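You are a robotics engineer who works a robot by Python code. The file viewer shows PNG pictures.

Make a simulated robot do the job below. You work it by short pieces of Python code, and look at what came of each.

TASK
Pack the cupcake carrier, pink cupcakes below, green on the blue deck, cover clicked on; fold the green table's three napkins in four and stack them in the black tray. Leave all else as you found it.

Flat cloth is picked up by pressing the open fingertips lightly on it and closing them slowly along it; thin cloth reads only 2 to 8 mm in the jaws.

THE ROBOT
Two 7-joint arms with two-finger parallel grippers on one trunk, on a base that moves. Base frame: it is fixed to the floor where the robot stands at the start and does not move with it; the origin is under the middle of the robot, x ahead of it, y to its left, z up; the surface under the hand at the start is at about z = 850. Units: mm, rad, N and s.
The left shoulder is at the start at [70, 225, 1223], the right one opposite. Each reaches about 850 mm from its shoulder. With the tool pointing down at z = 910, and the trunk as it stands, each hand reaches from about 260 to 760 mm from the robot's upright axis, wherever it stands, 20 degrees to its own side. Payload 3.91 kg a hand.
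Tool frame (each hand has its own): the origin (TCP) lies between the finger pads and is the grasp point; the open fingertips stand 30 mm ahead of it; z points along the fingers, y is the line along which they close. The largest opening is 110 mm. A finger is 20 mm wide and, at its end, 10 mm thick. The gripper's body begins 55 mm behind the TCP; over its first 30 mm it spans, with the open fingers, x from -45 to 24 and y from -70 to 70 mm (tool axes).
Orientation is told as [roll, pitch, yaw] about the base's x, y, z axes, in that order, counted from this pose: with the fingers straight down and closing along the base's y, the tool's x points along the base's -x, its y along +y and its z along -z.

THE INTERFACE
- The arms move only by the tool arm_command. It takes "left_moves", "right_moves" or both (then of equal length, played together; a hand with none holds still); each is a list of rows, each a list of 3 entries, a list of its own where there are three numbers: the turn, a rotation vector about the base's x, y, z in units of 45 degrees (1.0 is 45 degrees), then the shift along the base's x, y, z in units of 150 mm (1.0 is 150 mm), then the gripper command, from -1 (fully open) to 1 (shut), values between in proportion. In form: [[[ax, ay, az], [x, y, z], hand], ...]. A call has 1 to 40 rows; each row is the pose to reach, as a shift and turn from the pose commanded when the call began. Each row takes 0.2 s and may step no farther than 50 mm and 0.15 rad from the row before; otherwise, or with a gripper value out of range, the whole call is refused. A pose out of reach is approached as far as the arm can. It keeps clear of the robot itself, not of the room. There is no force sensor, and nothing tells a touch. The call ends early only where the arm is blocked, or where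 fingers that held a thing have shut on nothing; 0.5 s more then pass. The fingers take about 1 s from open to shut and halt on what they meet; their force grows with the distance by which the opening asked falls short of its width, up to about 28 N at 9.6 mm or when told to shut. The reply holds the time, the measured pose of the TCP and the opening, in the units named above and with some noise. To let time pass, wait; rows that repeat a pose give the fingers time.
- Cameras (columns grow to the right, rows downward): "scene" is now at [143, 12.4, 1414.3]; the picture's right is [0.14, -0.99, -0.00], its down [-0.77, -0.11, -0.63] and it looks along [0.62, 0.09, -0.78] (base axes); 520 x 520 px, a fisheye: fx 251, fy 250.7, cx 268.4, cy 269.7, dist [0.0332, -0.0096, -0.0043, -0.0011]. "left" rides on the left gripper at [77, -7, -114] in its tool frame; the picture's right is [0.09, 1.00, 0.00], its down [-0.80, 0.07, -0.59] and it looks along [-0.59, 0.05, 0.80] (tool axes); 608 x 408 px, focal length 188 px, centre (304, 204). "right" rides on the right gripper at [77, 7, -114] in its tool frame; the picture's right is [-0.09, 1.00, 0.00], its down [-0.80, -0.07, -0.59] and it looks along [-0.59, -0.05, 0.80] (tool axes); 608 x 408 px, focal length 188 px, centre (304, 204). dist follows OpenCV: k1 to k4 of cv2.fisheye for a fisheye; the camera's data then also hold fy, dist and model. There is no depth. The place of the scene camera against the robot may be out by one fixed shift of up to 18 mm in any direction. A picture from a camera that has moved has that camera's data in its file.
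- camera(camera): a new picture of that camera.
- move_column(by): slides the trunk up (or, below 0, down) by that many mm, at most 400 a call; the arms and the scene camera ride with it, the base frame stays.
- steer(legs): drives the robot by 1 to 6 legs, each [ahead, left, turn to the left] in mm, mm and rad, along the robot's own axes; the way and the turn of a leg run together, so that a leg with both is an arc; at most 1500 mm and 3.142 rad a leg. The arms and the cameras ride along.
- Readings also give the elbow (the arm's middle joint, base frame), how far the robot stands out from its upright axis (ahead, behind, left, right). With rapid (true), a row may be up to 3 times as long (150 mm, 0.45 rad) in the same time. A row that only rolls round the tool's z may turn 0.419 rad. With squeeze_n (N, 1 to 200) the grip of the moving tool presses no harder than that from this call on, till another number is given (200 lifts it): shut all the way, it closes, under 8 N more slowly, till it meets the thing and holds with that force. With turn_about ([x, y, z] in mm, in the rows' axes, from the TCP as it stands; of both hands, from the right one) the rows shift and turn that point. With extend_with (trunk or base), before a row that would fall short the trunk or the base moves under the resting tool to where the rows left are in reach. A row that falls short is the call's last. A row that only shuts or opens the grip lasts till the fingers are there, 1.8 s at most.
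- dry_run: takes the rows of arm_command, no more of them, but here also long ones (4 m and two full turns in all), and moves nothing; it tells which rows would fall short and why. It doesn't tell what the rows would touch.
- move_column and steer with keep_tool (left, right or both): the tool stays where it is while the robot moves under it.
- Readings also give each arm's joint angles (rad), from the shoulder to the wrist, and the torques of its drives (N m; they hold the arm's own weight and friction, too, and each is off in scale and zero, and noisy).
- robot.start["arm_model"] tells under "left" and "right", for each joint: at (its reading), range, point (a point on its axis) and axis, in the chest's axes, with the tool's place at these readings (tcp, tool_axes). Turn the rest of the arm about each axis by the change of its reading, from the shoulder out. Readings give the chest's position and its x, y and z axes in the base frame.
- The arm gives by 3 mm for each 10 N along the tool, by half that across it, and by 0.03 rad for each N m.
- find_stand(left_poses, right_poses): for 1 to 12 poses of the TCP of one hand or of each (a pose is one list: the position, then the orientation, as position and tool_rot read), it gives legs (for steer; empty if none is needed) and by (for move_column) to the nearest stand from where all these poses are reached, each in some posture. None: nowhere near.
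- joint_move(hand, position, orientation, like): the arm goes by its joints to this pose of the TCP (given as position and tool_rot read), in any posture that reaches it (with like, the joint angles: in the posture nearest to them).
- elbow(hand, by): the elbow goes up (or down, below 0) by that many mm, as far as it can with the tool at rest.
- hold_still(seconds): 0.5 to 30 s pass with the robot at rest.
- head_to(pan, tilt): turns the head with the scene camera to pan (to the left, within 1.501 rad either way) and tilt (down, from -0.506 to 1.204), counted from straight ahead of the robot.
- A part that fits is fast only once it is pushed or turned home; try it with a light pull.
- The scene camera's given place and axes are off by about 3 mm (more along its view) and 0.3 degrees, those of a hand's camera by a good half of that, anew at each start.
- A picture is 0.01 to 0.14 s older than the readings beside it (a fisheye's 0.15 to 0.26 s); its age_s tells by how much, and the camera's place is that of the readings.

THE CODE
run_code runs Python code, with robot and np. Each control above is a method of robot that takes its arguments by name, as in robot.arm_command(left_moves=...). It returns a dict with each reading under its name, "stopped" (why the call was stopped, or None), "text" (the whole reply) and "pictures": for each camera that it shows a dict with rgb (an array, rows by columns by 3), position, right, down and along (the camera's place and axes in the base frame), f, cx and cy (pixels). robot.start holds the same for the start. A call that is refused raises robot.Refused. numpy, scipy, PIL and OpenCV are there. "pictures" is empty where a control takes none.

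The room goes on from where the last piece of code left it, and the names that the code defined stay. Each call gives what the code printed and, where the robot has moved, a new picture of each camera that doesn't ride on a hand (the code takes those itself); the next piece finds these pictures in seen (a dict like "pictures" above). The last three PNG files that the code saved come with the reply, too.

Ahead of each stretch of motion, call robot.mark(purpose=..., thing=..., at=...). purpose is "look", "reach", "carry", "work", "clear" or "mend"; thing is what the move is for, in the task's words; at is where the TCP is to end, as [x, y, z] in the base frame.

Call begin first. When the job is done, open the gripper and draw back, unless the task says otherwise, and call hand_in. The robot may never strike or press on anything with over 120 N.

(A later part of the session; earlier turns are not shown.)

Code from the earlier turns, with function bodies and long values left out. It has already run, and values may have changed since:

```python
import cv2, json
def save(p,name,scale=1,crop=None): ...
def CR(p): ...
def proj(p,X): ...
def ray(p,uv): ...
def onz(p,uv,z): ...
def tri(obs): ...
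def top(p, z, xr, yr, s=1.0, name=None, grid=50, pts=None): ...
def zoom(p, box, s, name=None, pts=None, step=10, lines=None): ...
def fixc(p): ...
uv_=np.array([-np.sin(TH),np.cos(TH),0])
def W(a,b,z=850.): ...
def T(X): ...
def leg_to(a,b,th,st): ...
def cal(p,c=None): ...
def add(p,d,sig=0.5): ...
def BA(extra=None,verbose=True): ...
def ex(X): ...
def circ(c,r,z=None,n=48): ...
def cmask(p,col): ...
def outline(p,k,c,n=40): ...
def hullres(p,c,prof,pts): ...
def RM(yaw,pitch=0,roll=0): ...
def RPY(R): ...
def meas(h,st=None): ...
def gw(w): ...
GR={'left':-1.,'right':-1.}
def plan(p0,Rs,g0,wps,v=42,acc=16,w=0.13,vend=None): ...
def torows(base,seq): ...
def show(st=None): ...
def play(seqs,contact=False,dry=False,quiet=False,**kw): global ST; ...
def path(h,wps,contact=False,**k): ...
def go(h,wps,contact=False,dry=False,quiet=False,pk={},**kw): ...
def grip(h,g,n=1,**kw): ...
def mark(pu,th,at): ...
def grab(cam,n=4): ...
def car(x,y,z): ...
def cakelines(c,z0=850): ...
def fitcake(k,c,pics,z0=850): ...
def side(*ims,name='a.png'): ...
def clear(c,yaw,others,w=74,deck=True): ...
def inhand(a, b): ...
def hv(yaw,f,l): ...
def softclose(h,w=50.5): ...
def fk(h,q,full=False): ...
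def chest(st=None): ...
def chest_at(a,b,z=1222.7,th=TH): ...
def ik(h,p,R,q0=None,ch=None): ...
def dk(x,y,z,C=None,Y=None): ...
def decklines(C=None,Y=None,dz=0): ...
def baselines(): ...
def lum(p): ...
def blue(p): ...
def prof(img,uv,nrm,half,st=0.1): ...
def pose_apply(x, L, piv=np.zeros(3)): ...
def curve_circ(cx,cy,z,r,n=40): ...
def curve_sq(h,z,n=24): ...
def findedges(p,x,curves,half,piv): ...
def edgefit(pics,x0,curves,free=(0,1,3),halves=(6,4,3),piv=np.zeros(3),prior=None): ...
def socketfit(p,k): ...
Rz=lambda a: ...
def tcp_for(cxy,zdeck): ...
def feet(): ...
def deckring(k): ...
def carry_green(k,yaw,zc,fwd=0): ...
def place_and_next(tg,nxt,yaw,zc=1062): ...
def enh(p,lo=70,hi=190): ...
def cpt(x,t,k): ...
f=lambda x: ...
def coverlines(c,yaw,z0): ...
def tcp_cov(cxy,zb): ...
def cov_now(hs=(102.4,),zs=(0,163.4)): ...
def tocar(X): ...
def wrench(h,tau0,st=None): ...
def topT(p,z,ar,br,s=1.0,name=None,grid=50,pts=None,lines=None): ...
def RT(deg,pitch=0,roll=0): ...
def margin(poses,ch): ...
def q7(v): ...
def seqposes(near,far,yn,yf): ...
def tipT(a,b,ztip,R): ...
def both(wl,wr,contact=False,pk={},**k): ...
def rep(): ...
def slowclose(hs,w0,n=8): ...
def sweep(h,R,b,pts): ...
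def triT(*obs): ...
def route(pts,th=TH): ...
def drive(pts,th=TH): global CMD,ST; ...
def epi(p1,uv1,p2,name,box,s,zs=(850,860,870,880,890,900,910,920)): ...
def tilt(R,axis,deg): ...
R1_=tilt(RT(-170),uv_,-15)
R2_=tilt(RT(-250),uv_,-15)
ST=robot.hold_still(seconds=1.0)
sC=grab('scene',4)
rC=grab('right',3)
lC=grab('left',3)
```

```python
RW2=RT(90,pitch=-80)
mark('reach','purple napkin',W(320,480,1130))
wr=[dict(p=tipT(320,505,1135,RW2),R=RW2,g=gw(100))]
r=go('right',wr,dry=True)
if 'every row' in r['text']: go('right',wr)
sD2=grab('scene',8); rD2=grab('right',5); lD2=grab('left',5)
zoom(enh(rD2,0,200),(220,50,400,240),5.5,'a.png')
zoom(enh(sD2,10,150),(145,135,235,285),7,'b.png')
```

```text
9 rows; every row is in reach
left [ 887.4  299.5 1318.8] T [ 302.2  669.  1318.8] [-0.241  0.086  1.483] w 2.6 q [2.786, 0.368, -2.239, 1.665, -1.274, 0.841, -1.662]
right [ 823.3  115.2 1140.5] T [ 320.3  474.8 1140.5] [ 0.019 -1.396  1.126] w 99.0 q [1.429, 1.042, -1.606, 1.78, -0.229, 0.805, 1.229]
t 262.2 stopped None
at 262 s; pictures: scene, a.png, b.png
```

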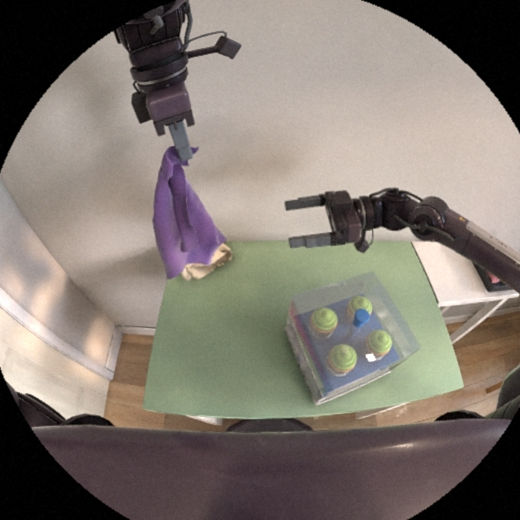

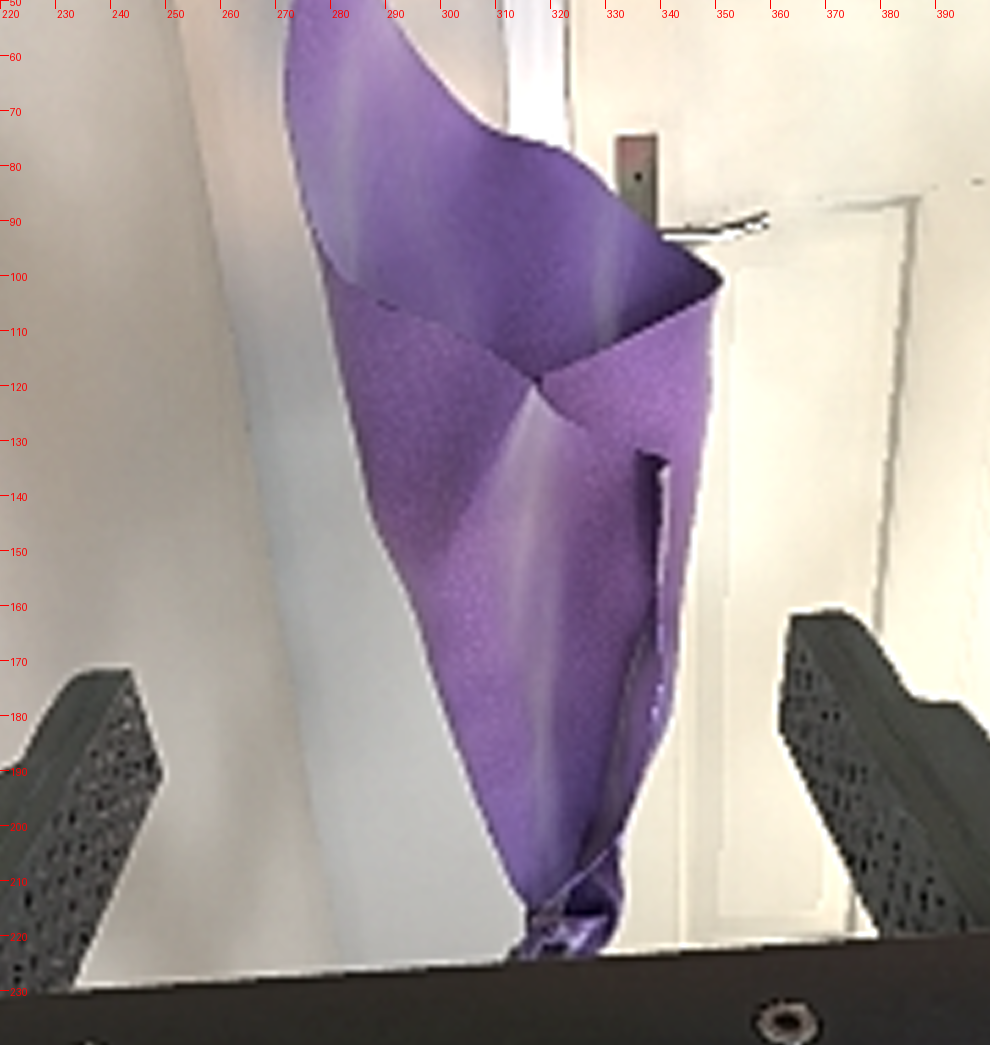

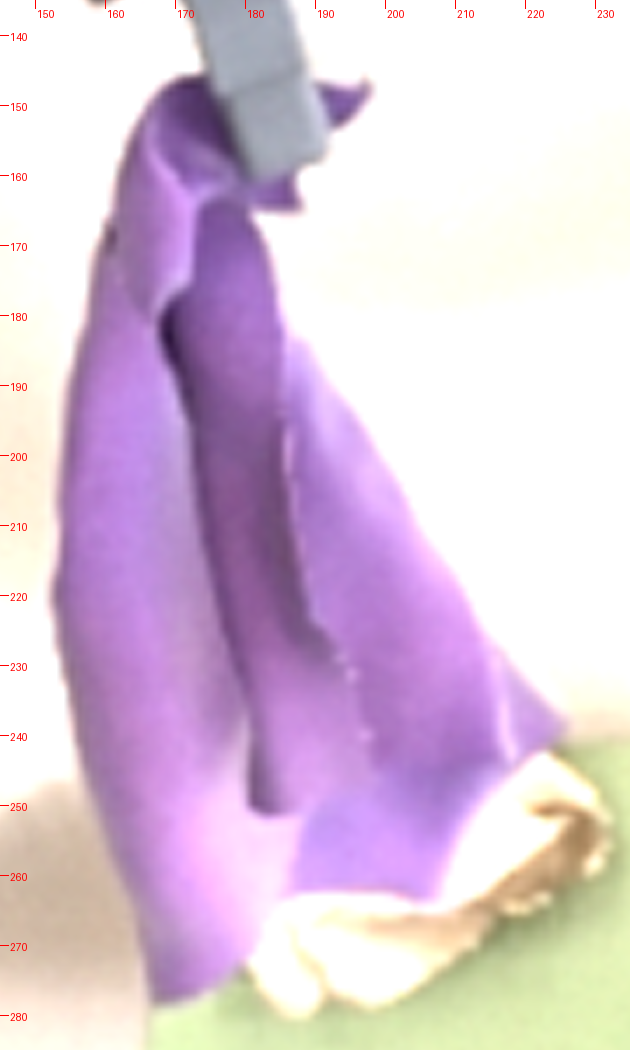

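```python
def rot180(I): return I.rotate(180)
def clahe(p,clip=3.0):
    q=dict(p); lab=cv2.cvtColor(p['rgb'],cv2.COLOR_RGB2LAB); lab[...,0]=cv2.createCLAHE(clip,(12,12)).apply(lab[...,0]); q['rgb']=cv2.cvtColor(lab,cv2.COLOR_LAB2RGB); return q
zs=(1040,1060,1080,1100,1120,1140,1160)
pts=[onz(cal(lD2),(352,156),z) for z in zs]
print([T(q).round(0).tolist() for q in pts])
side(zoom(clahe(cal(rD2)),(260,20,365,230),5,pts=pts),zoom(clahe(cal(sD2)),(145,135,235,285),7,pts=pts))
side(zoom(clahe(cal(lD2)),(280,95,365,220),8),name='b.png')
print('A tip',triT((sD2,(198,147.5)),(lD2,(287,154))),'second',triT((sD2,(188,165)),(lD2,(306,158))))
print('lobe',triT((sD2,(218,243)),(rD2,(317,119)),(lD2,(341.5,126))))
print('left lobe',triT((sD2,(167,278)),(rD2,(351,101))))
```

```text
[[249.0, 694.0, 1040.0], [252.0, 689.0, 1060.0], [254.0, 684.0, 1080.0], [257.0, 680.0, 1100.0], [260.0, 675.0, 1120.0], [263.0, 670.0, 1140.0], [266.0, 665.0, 1160.0]]
A tip (array([ 330.,  654., 1295.]), [1.7, 3.5]) second (array([ 316.,  665., 1269.]), [2.3, 4.2])
lobe (array([ 300.,  644., 1100.]), [1.6, 1.2, 1.8])
left lobe (array([ 231.,  740., 1079.]), [0.2, 0.2])
at 262 s; pictures: a.png, b.png
```

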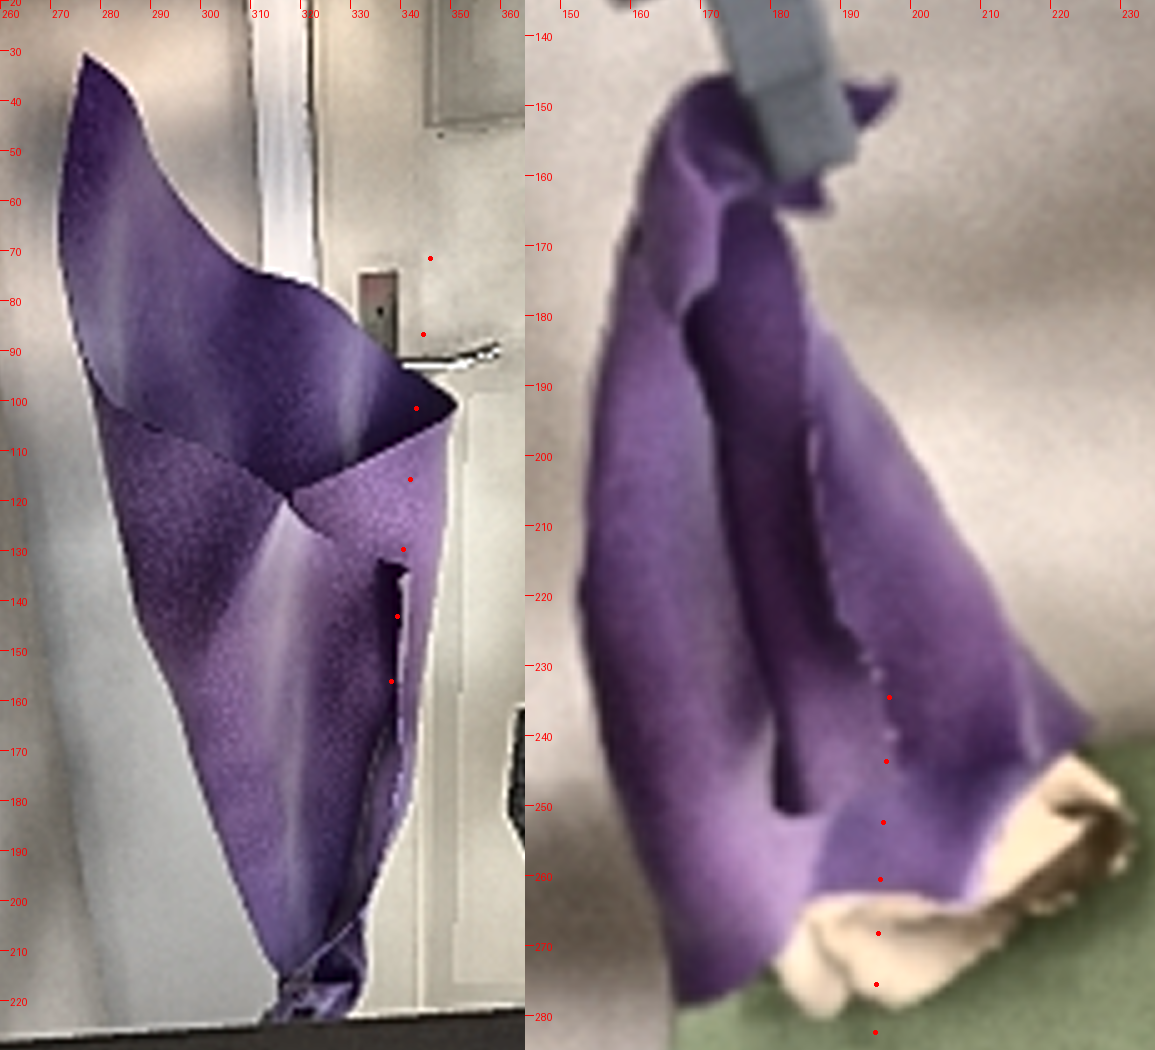

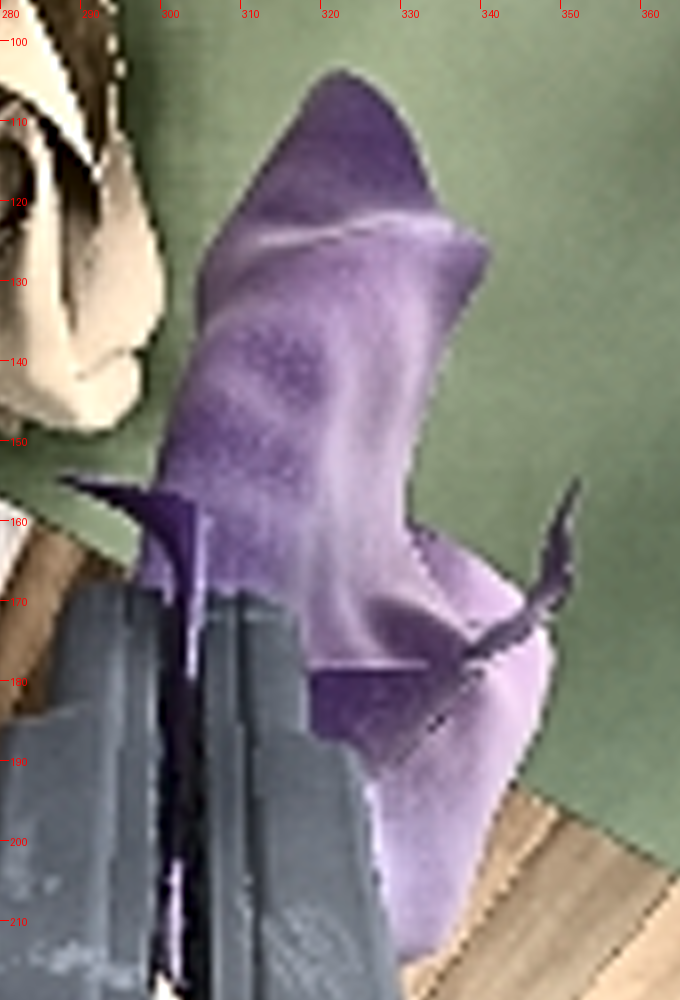

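```python
print('D',triT((sD2,(197.5,245)),(rD2,(340,135.5)),(lD2,(352,156))))
print('pleat',triT((sD2,(180.5,250.5)),(rD2,(337.5,132.5))))
print('hem up',triT((sD2,(186,199)),(rD2,(339,179))))
RG=RT(90,pitch=-70)
mark('reach','purple napkin',W(262,668,1150))
wr=[dict(p=tipT(262,645,1152,RG),R=RG,g=gw(26),v=25)]
r=go('right',wr,dry=True)
if 'every row' in r['text']: go('right',wr)
sE=grab('scene',6); rE2=grab('right',4); lE=grab('left',4)
side(zoom(clahe(cal(rE2)),(240,60,380,230),4.5),zoom(clahe(cal(sE)),(150,190,250,285),7))
zoom(clahe(cal(lE)),(290,100,400,220),7,'b.png')
```

```text
D (array([ 263.,  671., 1131.]), [2.2, 2.1, 1.1])
pleat (array([ 261.,  704., 1127.]), [0.3, 0.3])
hem up (array([ 272.,  676., 1216.]), [8.9, 8.0])
9 rows; every row is in reach
left [ 887.8  300.3 1318.7] T [ 302.2  669.9 1318.7] [-0.241  0.086  1.483] w 2.6 q [2.787, 0.367, -2.241, 1.66, -1.278, 0.845, -1.667]
right [ 829.8  270.1 1162. ] T [ 261.9  618.4 1162. ] [ 0.002 -1.225  1.14 ] w 25.7 q [1.573, 0.777, -1.611, 1.972, -0.34, 0.356, 1.415]
t 264.5 stopped None
at 264 s; pictures: scene, a.png, b.png
```

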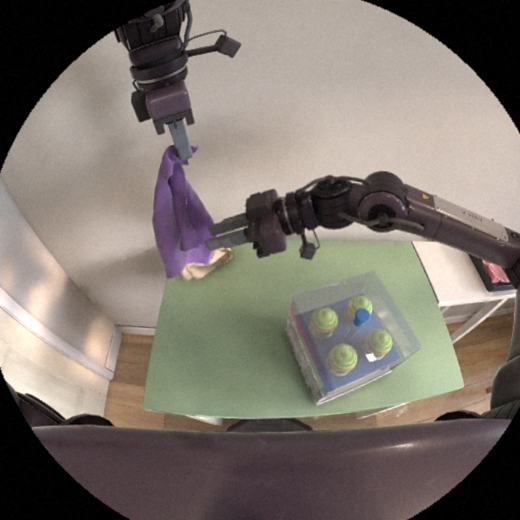

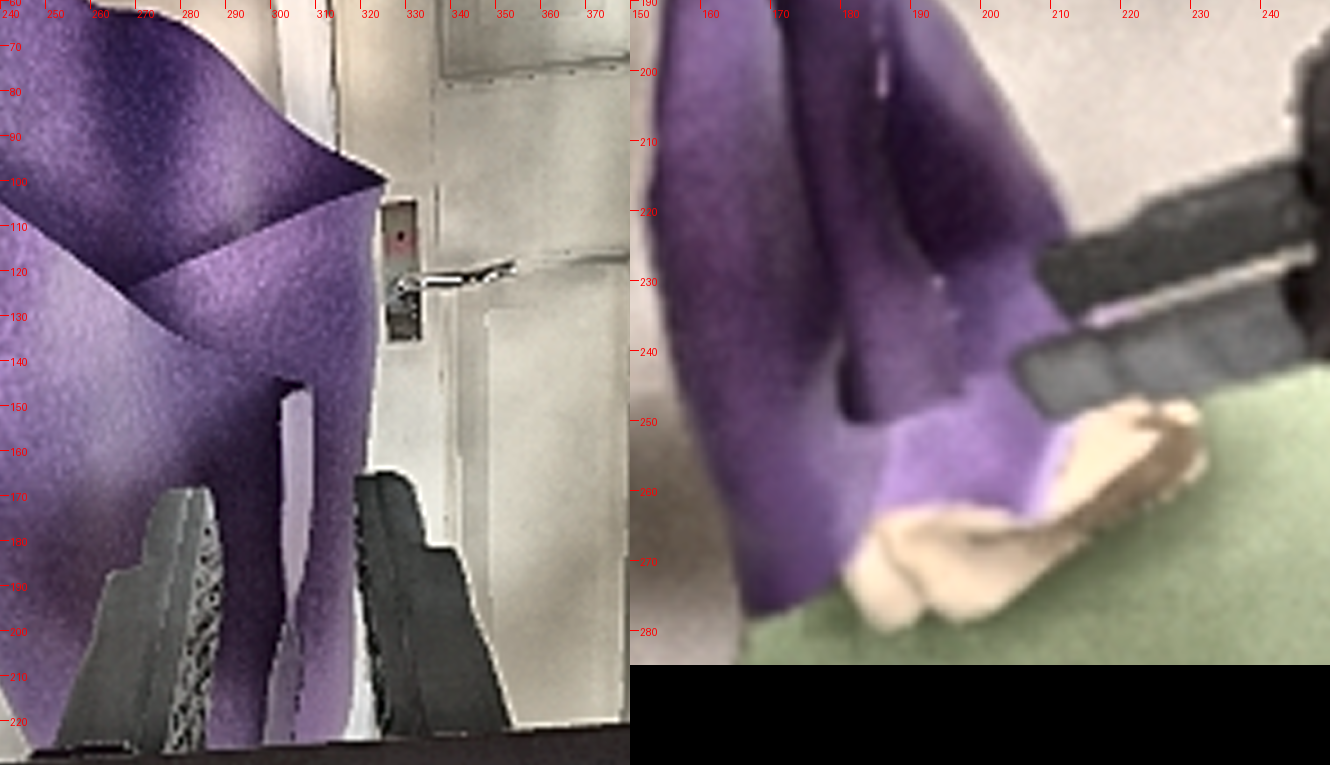

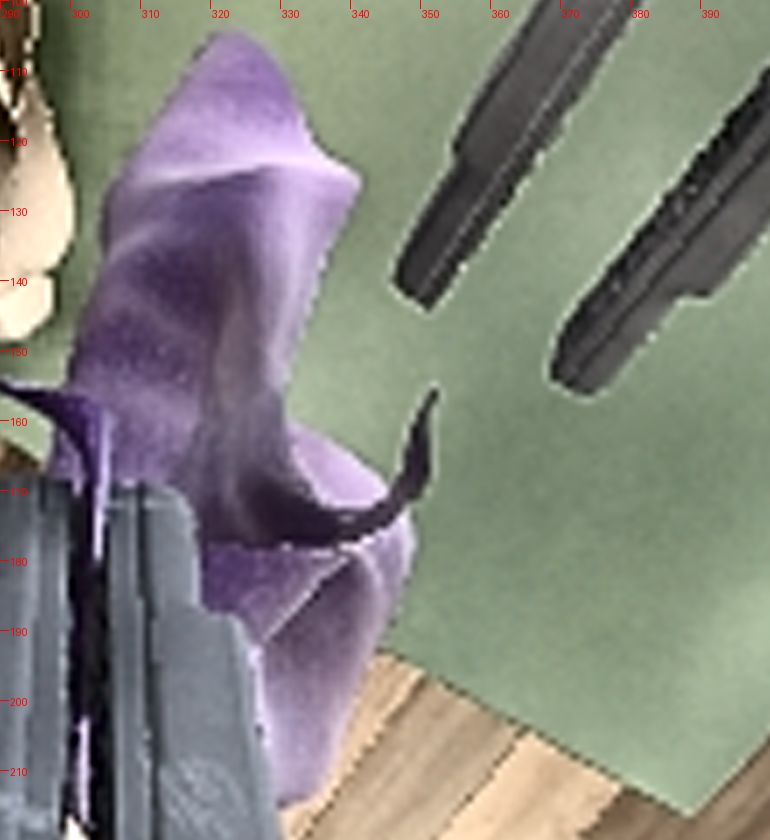

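```python
go('right',[dict(p=tipT(261,696,1141,RG),R=RG,v=14)],quiet=True)
rF2=grab('right',2); lF=grab('left',2)
grip('right',1,squeeze_n=200)
rF3=grab('right',2); lF2=grab('left',2); sF=grab('scene',3)
side(zoom(clahe(cal(rF2)),(240,90,380,230),4.5),zoom(clahe(cal(rF3)),(240,90,380,230),4.5))
side(zoom(clahe(cal(lF)),(290,120,400,220),4),zoom(clahe(cal(lF2)),(290,120,400,220),4),zoom(clahe(cal(sF)),(150,190,250,285),4),name='b.png')
```

```text
left [ 888.   300.5 1318.7] T [ 302.3  670.2 1318.7] [-0.239  0.086  1.484] w 2.6 q [2.787, 0.367, -2.241, 1.662, -1.278, 0.845, -1.667]
right [ 849.1  315.8 1151.7] T [ 260.5  668.  1151.7] [ 0.007 -1.22   1.141] w 1.7 q [1.539, 0.62, -1.602, 1.901, -0.339, 0.272, 1.422]
t 266.9 stopped None
at 268 s; pictures: scene, a.png, b.png
```

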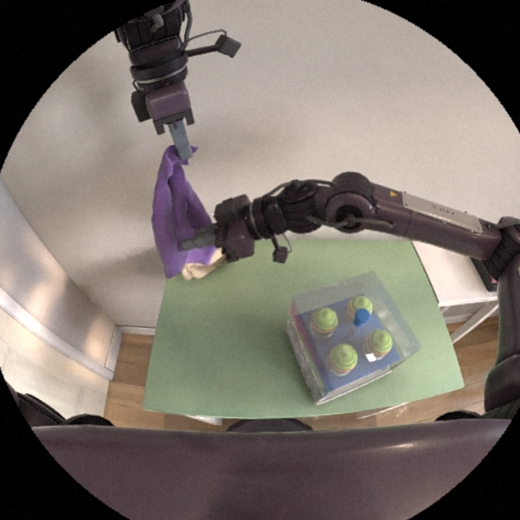

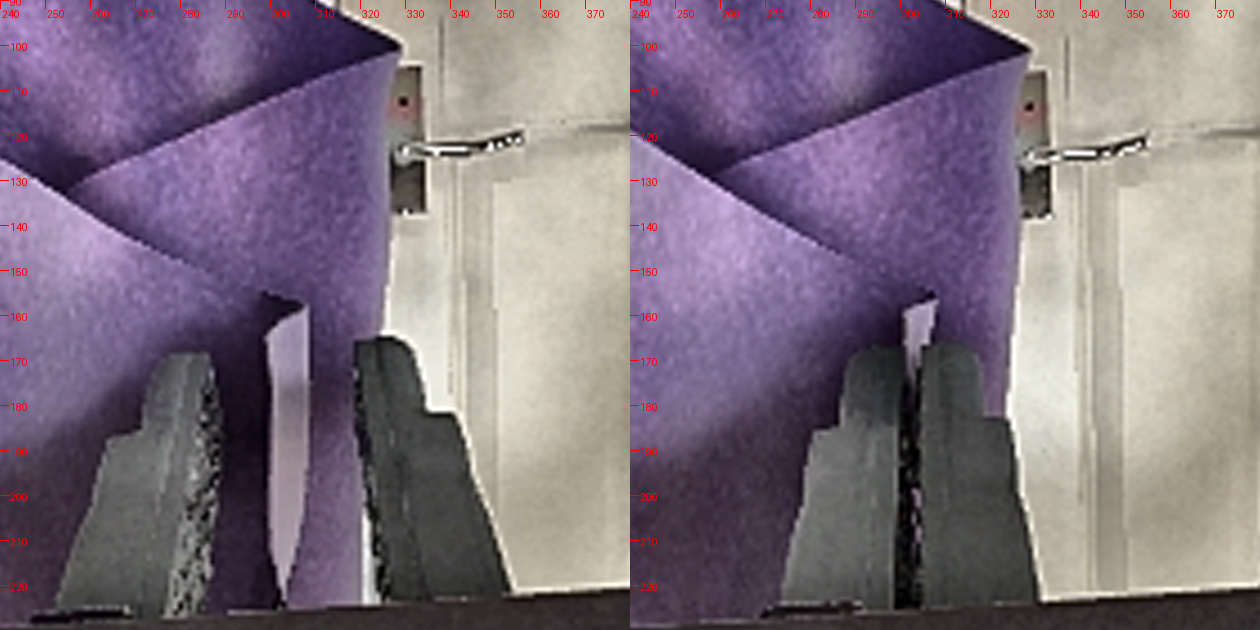

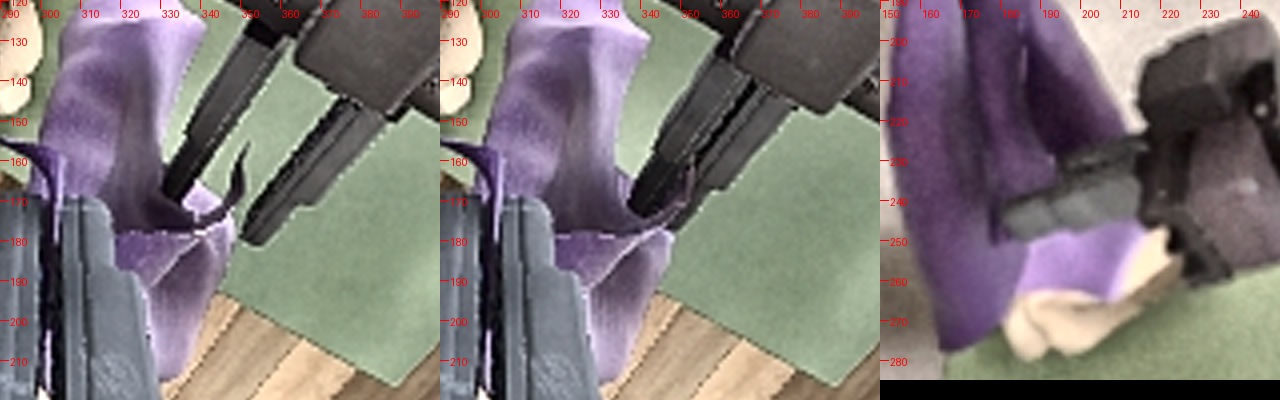

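```python
RG2=RT(90,pitch=-35); RL3=tilt(RT(-200),uv_,-8)
mark('work','purple napkin',W(270,690,1220))
wl=[dict(p=tipT(290,730,1260,RL3),R=tilt(RT(-225),uv_,-12),r=40),dict(p=tipT(270,775,1200,RL3),R=RL3)]
wr=[dict(p=tipT(265,605,1190,RG2),R=RG2,v=14)]
r=both(wl,wr,dry=True,pk=dict(v=22,acc=8))
if 'every row' in r['text']: both(wl,wr,pk=dict(v=22,acc=8))
sG2=grab('scene',6); rG2=grab('right',3); lG2=grab('left',3)
zoom(clahe(cal(sG2)),(100,160,270,320),6,'a.png')
side(zoom(clahe(cal(rG2)),(220,60,400,230),3.5),zoom(clahe(cal(lG2)),(160,40,400,230),3),name='b.png')
```

```text
13 rows; every row is in reach
left [ 898.5  410.3 1230.1] T [ 266.3  774.5 1230.1] [-0.051  0.133  2.362] w 2.3 q [2.73, 0.742, -2.299, 1.936, -1.381, 0.656, -0.92]
right [ 819.4  240.1 1214.5] T [ 264.9  586.8 1214.5] [-0.002 -0.613  1.15 ] w 1.7 q [2.058, 0.543, -1.644, 1.806, -0.965, 0.56, 1.553]
t 271.8 stopped None
at 273 s; pictures: scene, a.png, b.png
```

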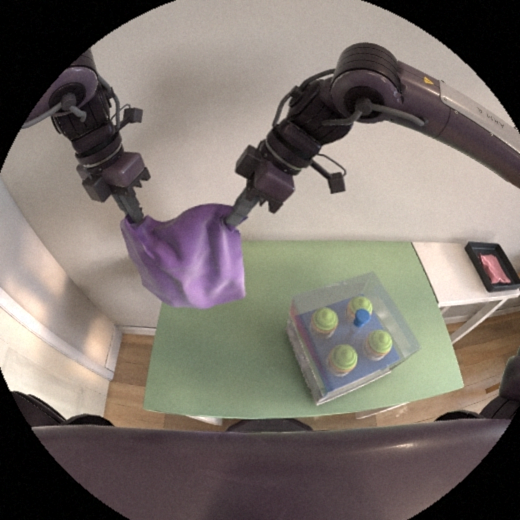

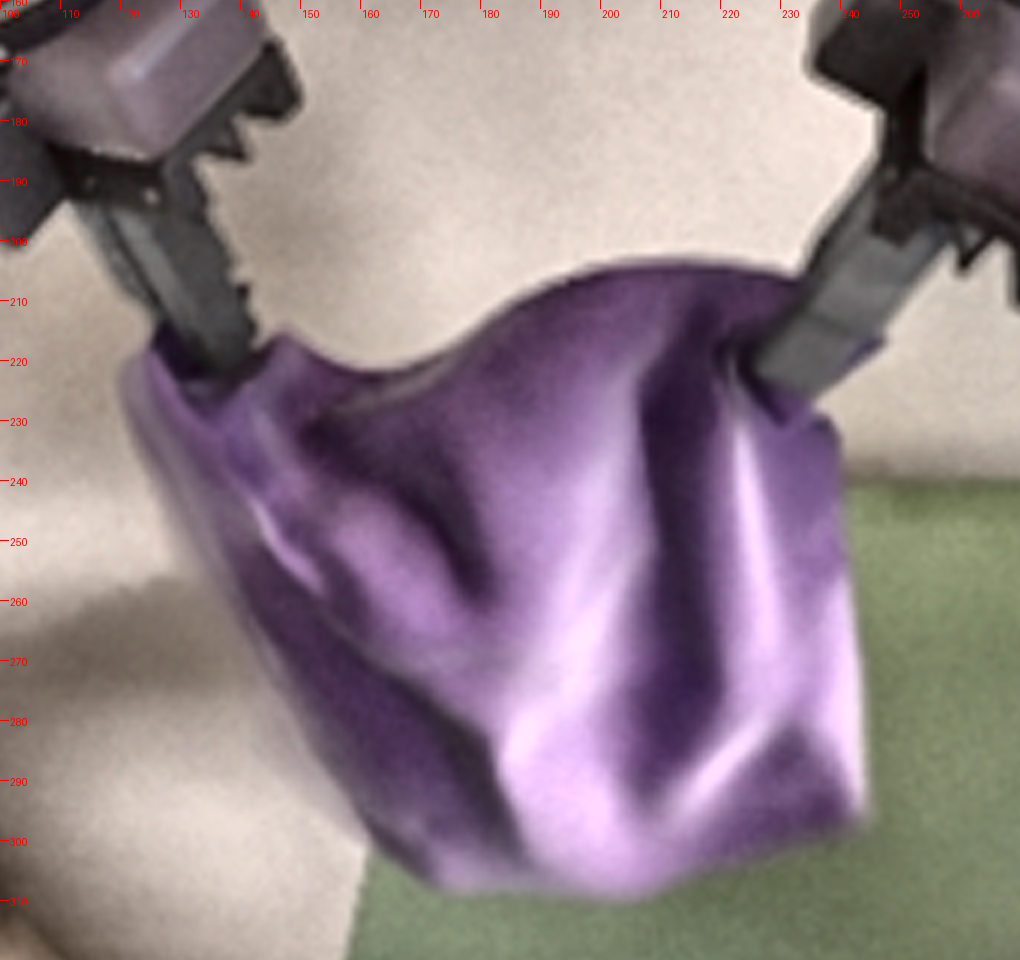

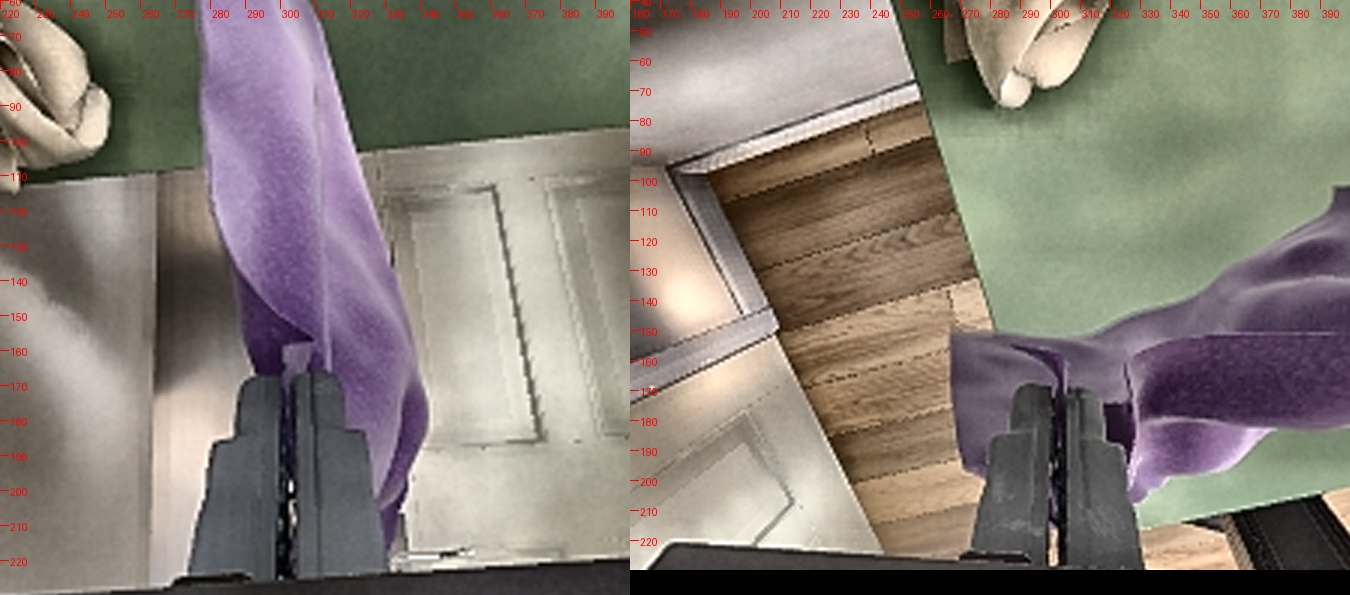

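```python
RL4=RT(-90,pitch=-15); RG3=RT(90,pitch=-20)
wl=[dict(p=tipT(262,792,1185,RL4),R=RL4)]
wr=[dict(p=tipT(262,597,1185,RG3),R=RG3,v=6)]
r=both(wl,wr,dry=True,pk=dict(v=22,acc=8))
if 'every row' in r['text']: both(wl,wr,pk=dict(v=22,acc=8),quiet=True)
TAU={h:np.array(ST[h+'_joint torques']) for h in GR}; rep()
sG2=grab('scene',6); rG2=grab('right',3); lG2=grab('left',3)
zoom(clahe(cal(sG2)),(100,170,270,330),6,'a.png')
side(zoom(clahe(cal(rG2)),(220,30,400,230),3.5),zoom(clahe(cal(lG2)),(220,30,400,230),3.5),name='b.png')
```

```text
19 rows; every row is in reach
left tip [ 262.   792.5 1185.3] cmd [ 262.  792. 1185.] w 2.3 F [0. 0. 0.] [ 0.    -0.262 -2.   ]
right tip [ 262.5  597.6 1185. ] cmd [ 262.  597. 1185.] w 1.7 F [0. 0. 0.] [-0.002 -0.344  1.143]
at 279 s; pictures: scene, a.png, b.png
```

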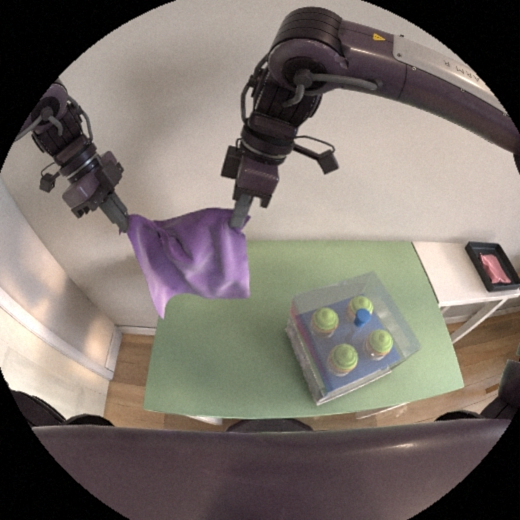

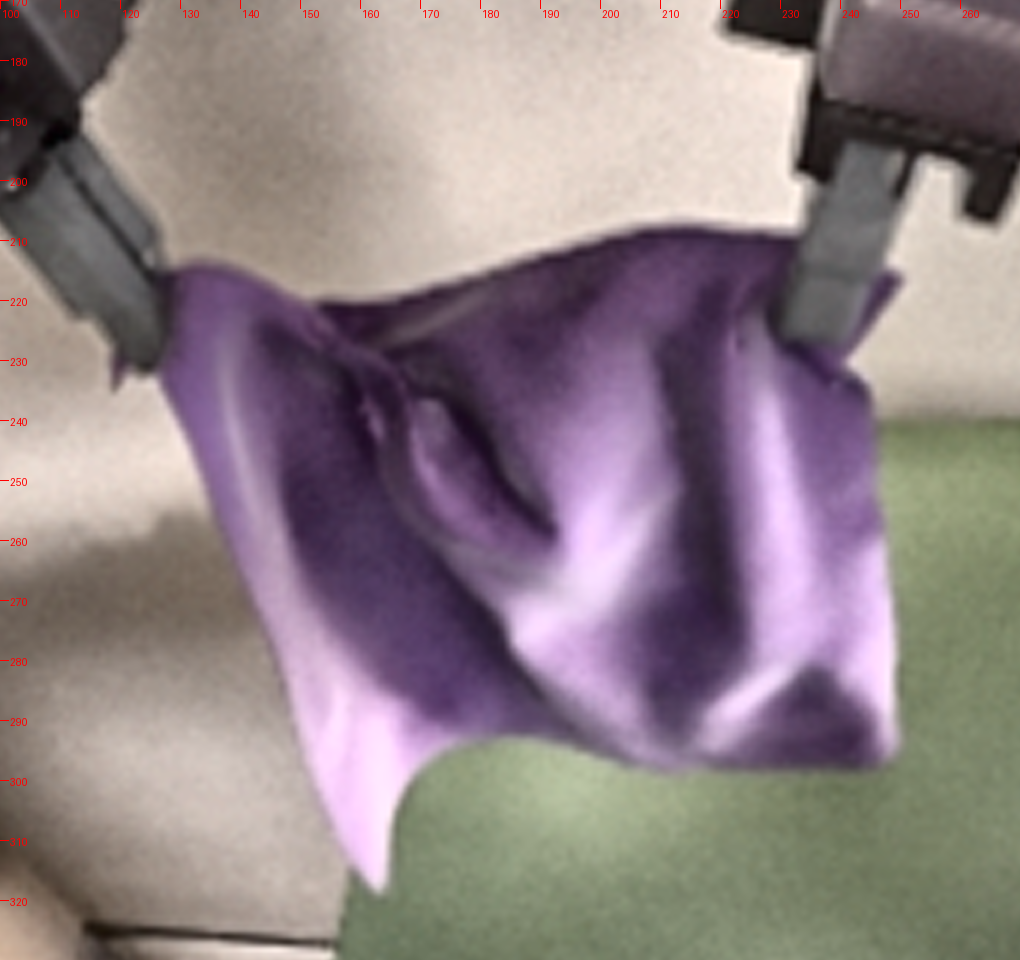

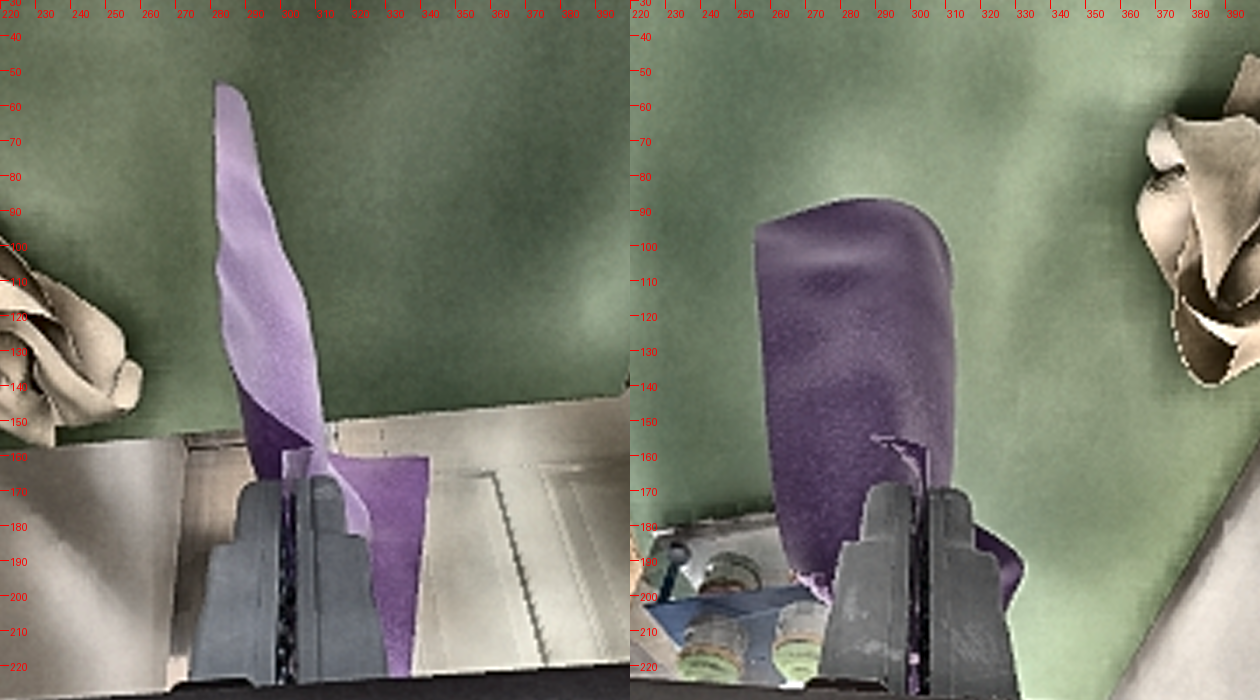

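```python
print('C',triT((sG2,(249,296)),(rG2,(282,53))))
print('B',triT((sG2,(163,319)),(rG2,(342,160.5)),(lG2,(256,94))))
print('D',triT((sG2,(250,216)),(rG2,(300.5,158.5))))
print('A',triT((sG2,(119,235)),(lG2,(288.5,154.5))))
print('cross',triT((sG2,(165,232)),(lG2,(272,196))))
```

```text
C (array([289., 592., 922.]), [0.2, 0.3])
B (array([186., 775., 988.]), [0.8, 0.3, 1.4])
D (array([ 263.,  571., 1197.]), [1.5, 3.6])
A (array([ 250.,  811., 1182.]), [0.8, 1.9])
cross (array([ 242.,  728., 1170.]), [10.3, 15.1])
at 279 s; pictures: none, as the robot has not moved
```

```python
wl=[dict(p=tipT(262,815,1185,RL4),R=RL4,v=8)]
wr=[dict(p=tipT(262,575,1185,RG3),R=RG3,v=8)]
both(wl,wr,contact=True,quiet=True); rep()
sG2=grab('scene',8); rG2=grab('right',3); lG2=grab('left',3)
zoom(clahe(cal(sG2)),(100,180,280,330),6,'a.png')
side(zoom(clahe(cal(rG2)),(220,30,400,230),3.5),zoom(clahe(cal(lG2)),(220,30,400,230),3.5),name='b.png')
```

```text
left tip [ 261.8  814.6 1185.2] cmd [ 262.  815. 1185.] w 2.3 F [ 2.8  2.3 -1.7] [ 0.    -0.269 -2.002]
right tip [ 262.2  577.7 1184.2] cmd [ 262.  575. 1185.] w 1.7 F [-2.2 -3.9  0.7] [-0.002 -0.344  1.145]
at 281 s; pictures: scene, a.png, b.png
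```

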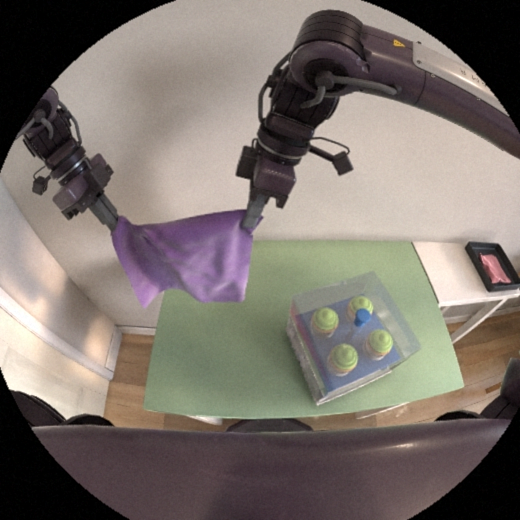

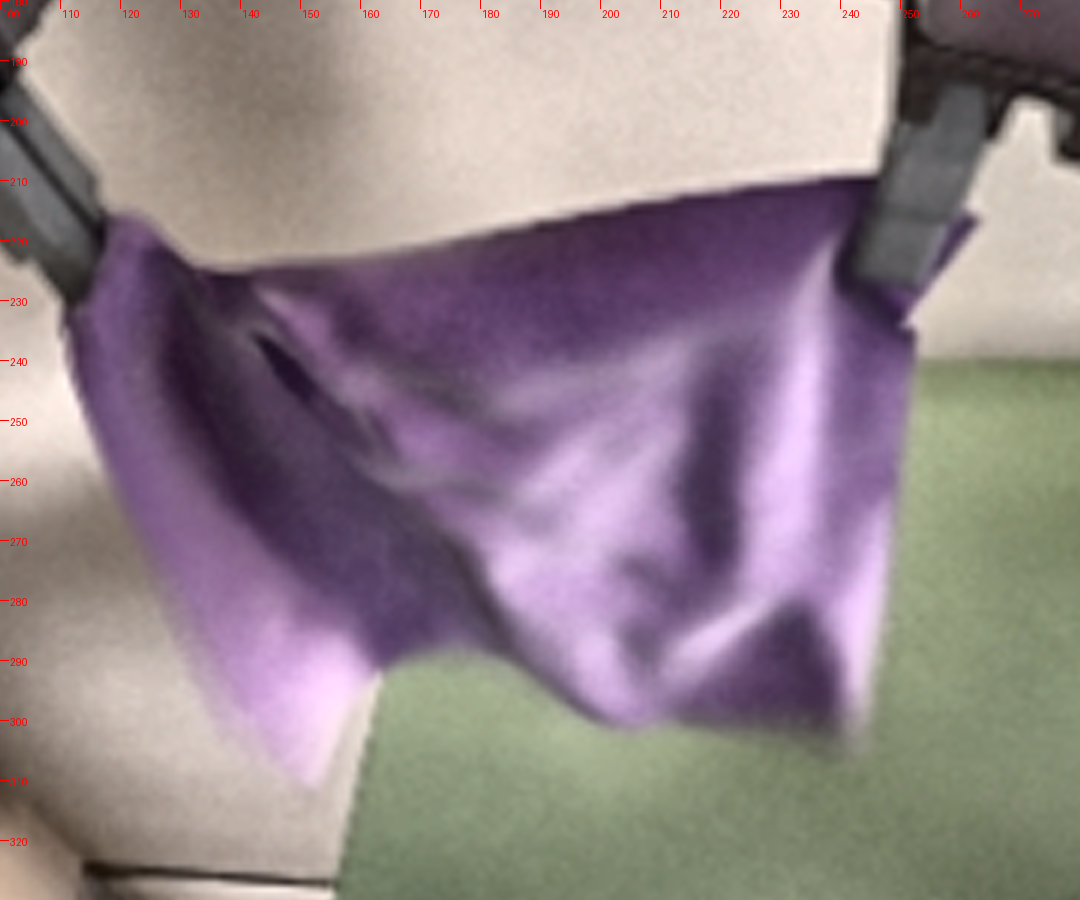

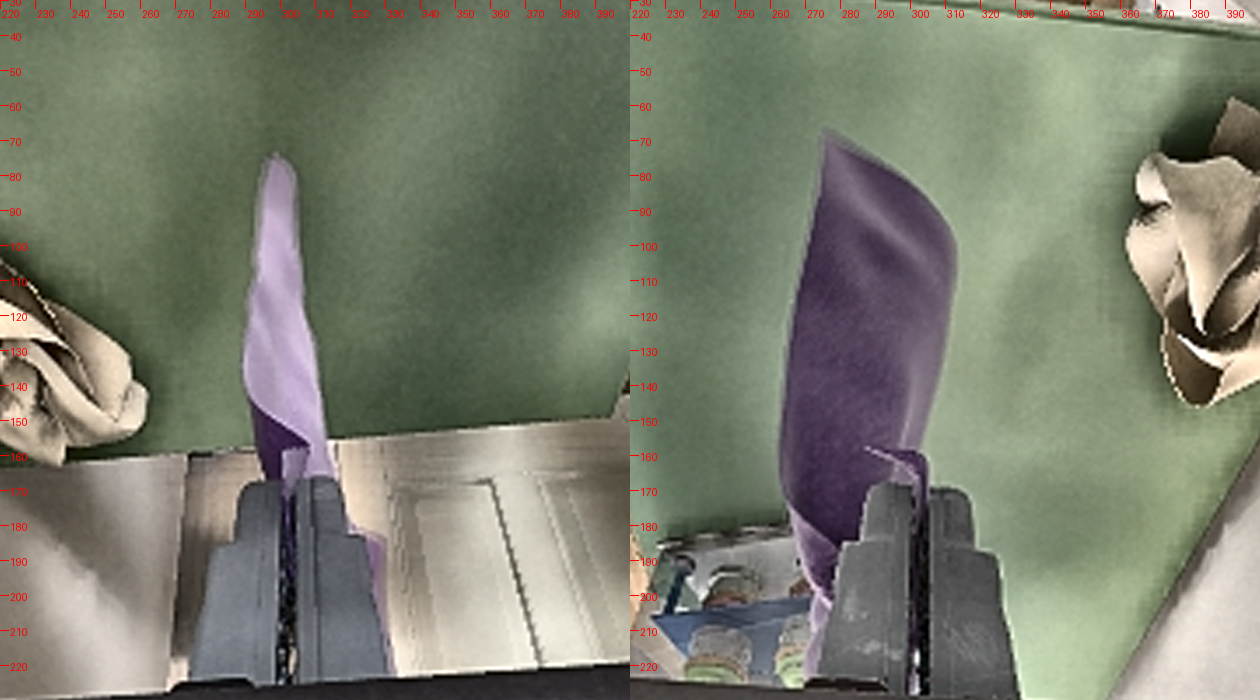

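```python
rep()
```

```text
left tip [ 261.8  814.6 1185.2] cmd [ 262.  815. 1185.] w 2.3 F [ 2.8  2.3 -1.7] [ 0.    -0.269 -2.002]
right tip [ 262.2  577.7 1184.2] cmd [ 262.  575. 1185.] w 1.7 F [-2.2 -3.9  0.7] [-0.002 -0.344  1.145]
at 281 s; pictures: none, as the robot has not moved
```

```python
s0=grab('scene'); l0=grab('left'); r0=grab('right')
zoom(s0,(100,100,440,440),3,'a.png',step=20)
save(l0,'b.png',1.6); save(r0,'c.png',1.6)
```

```text
at 283 s; pictures: a.png, b.png, c.png
```

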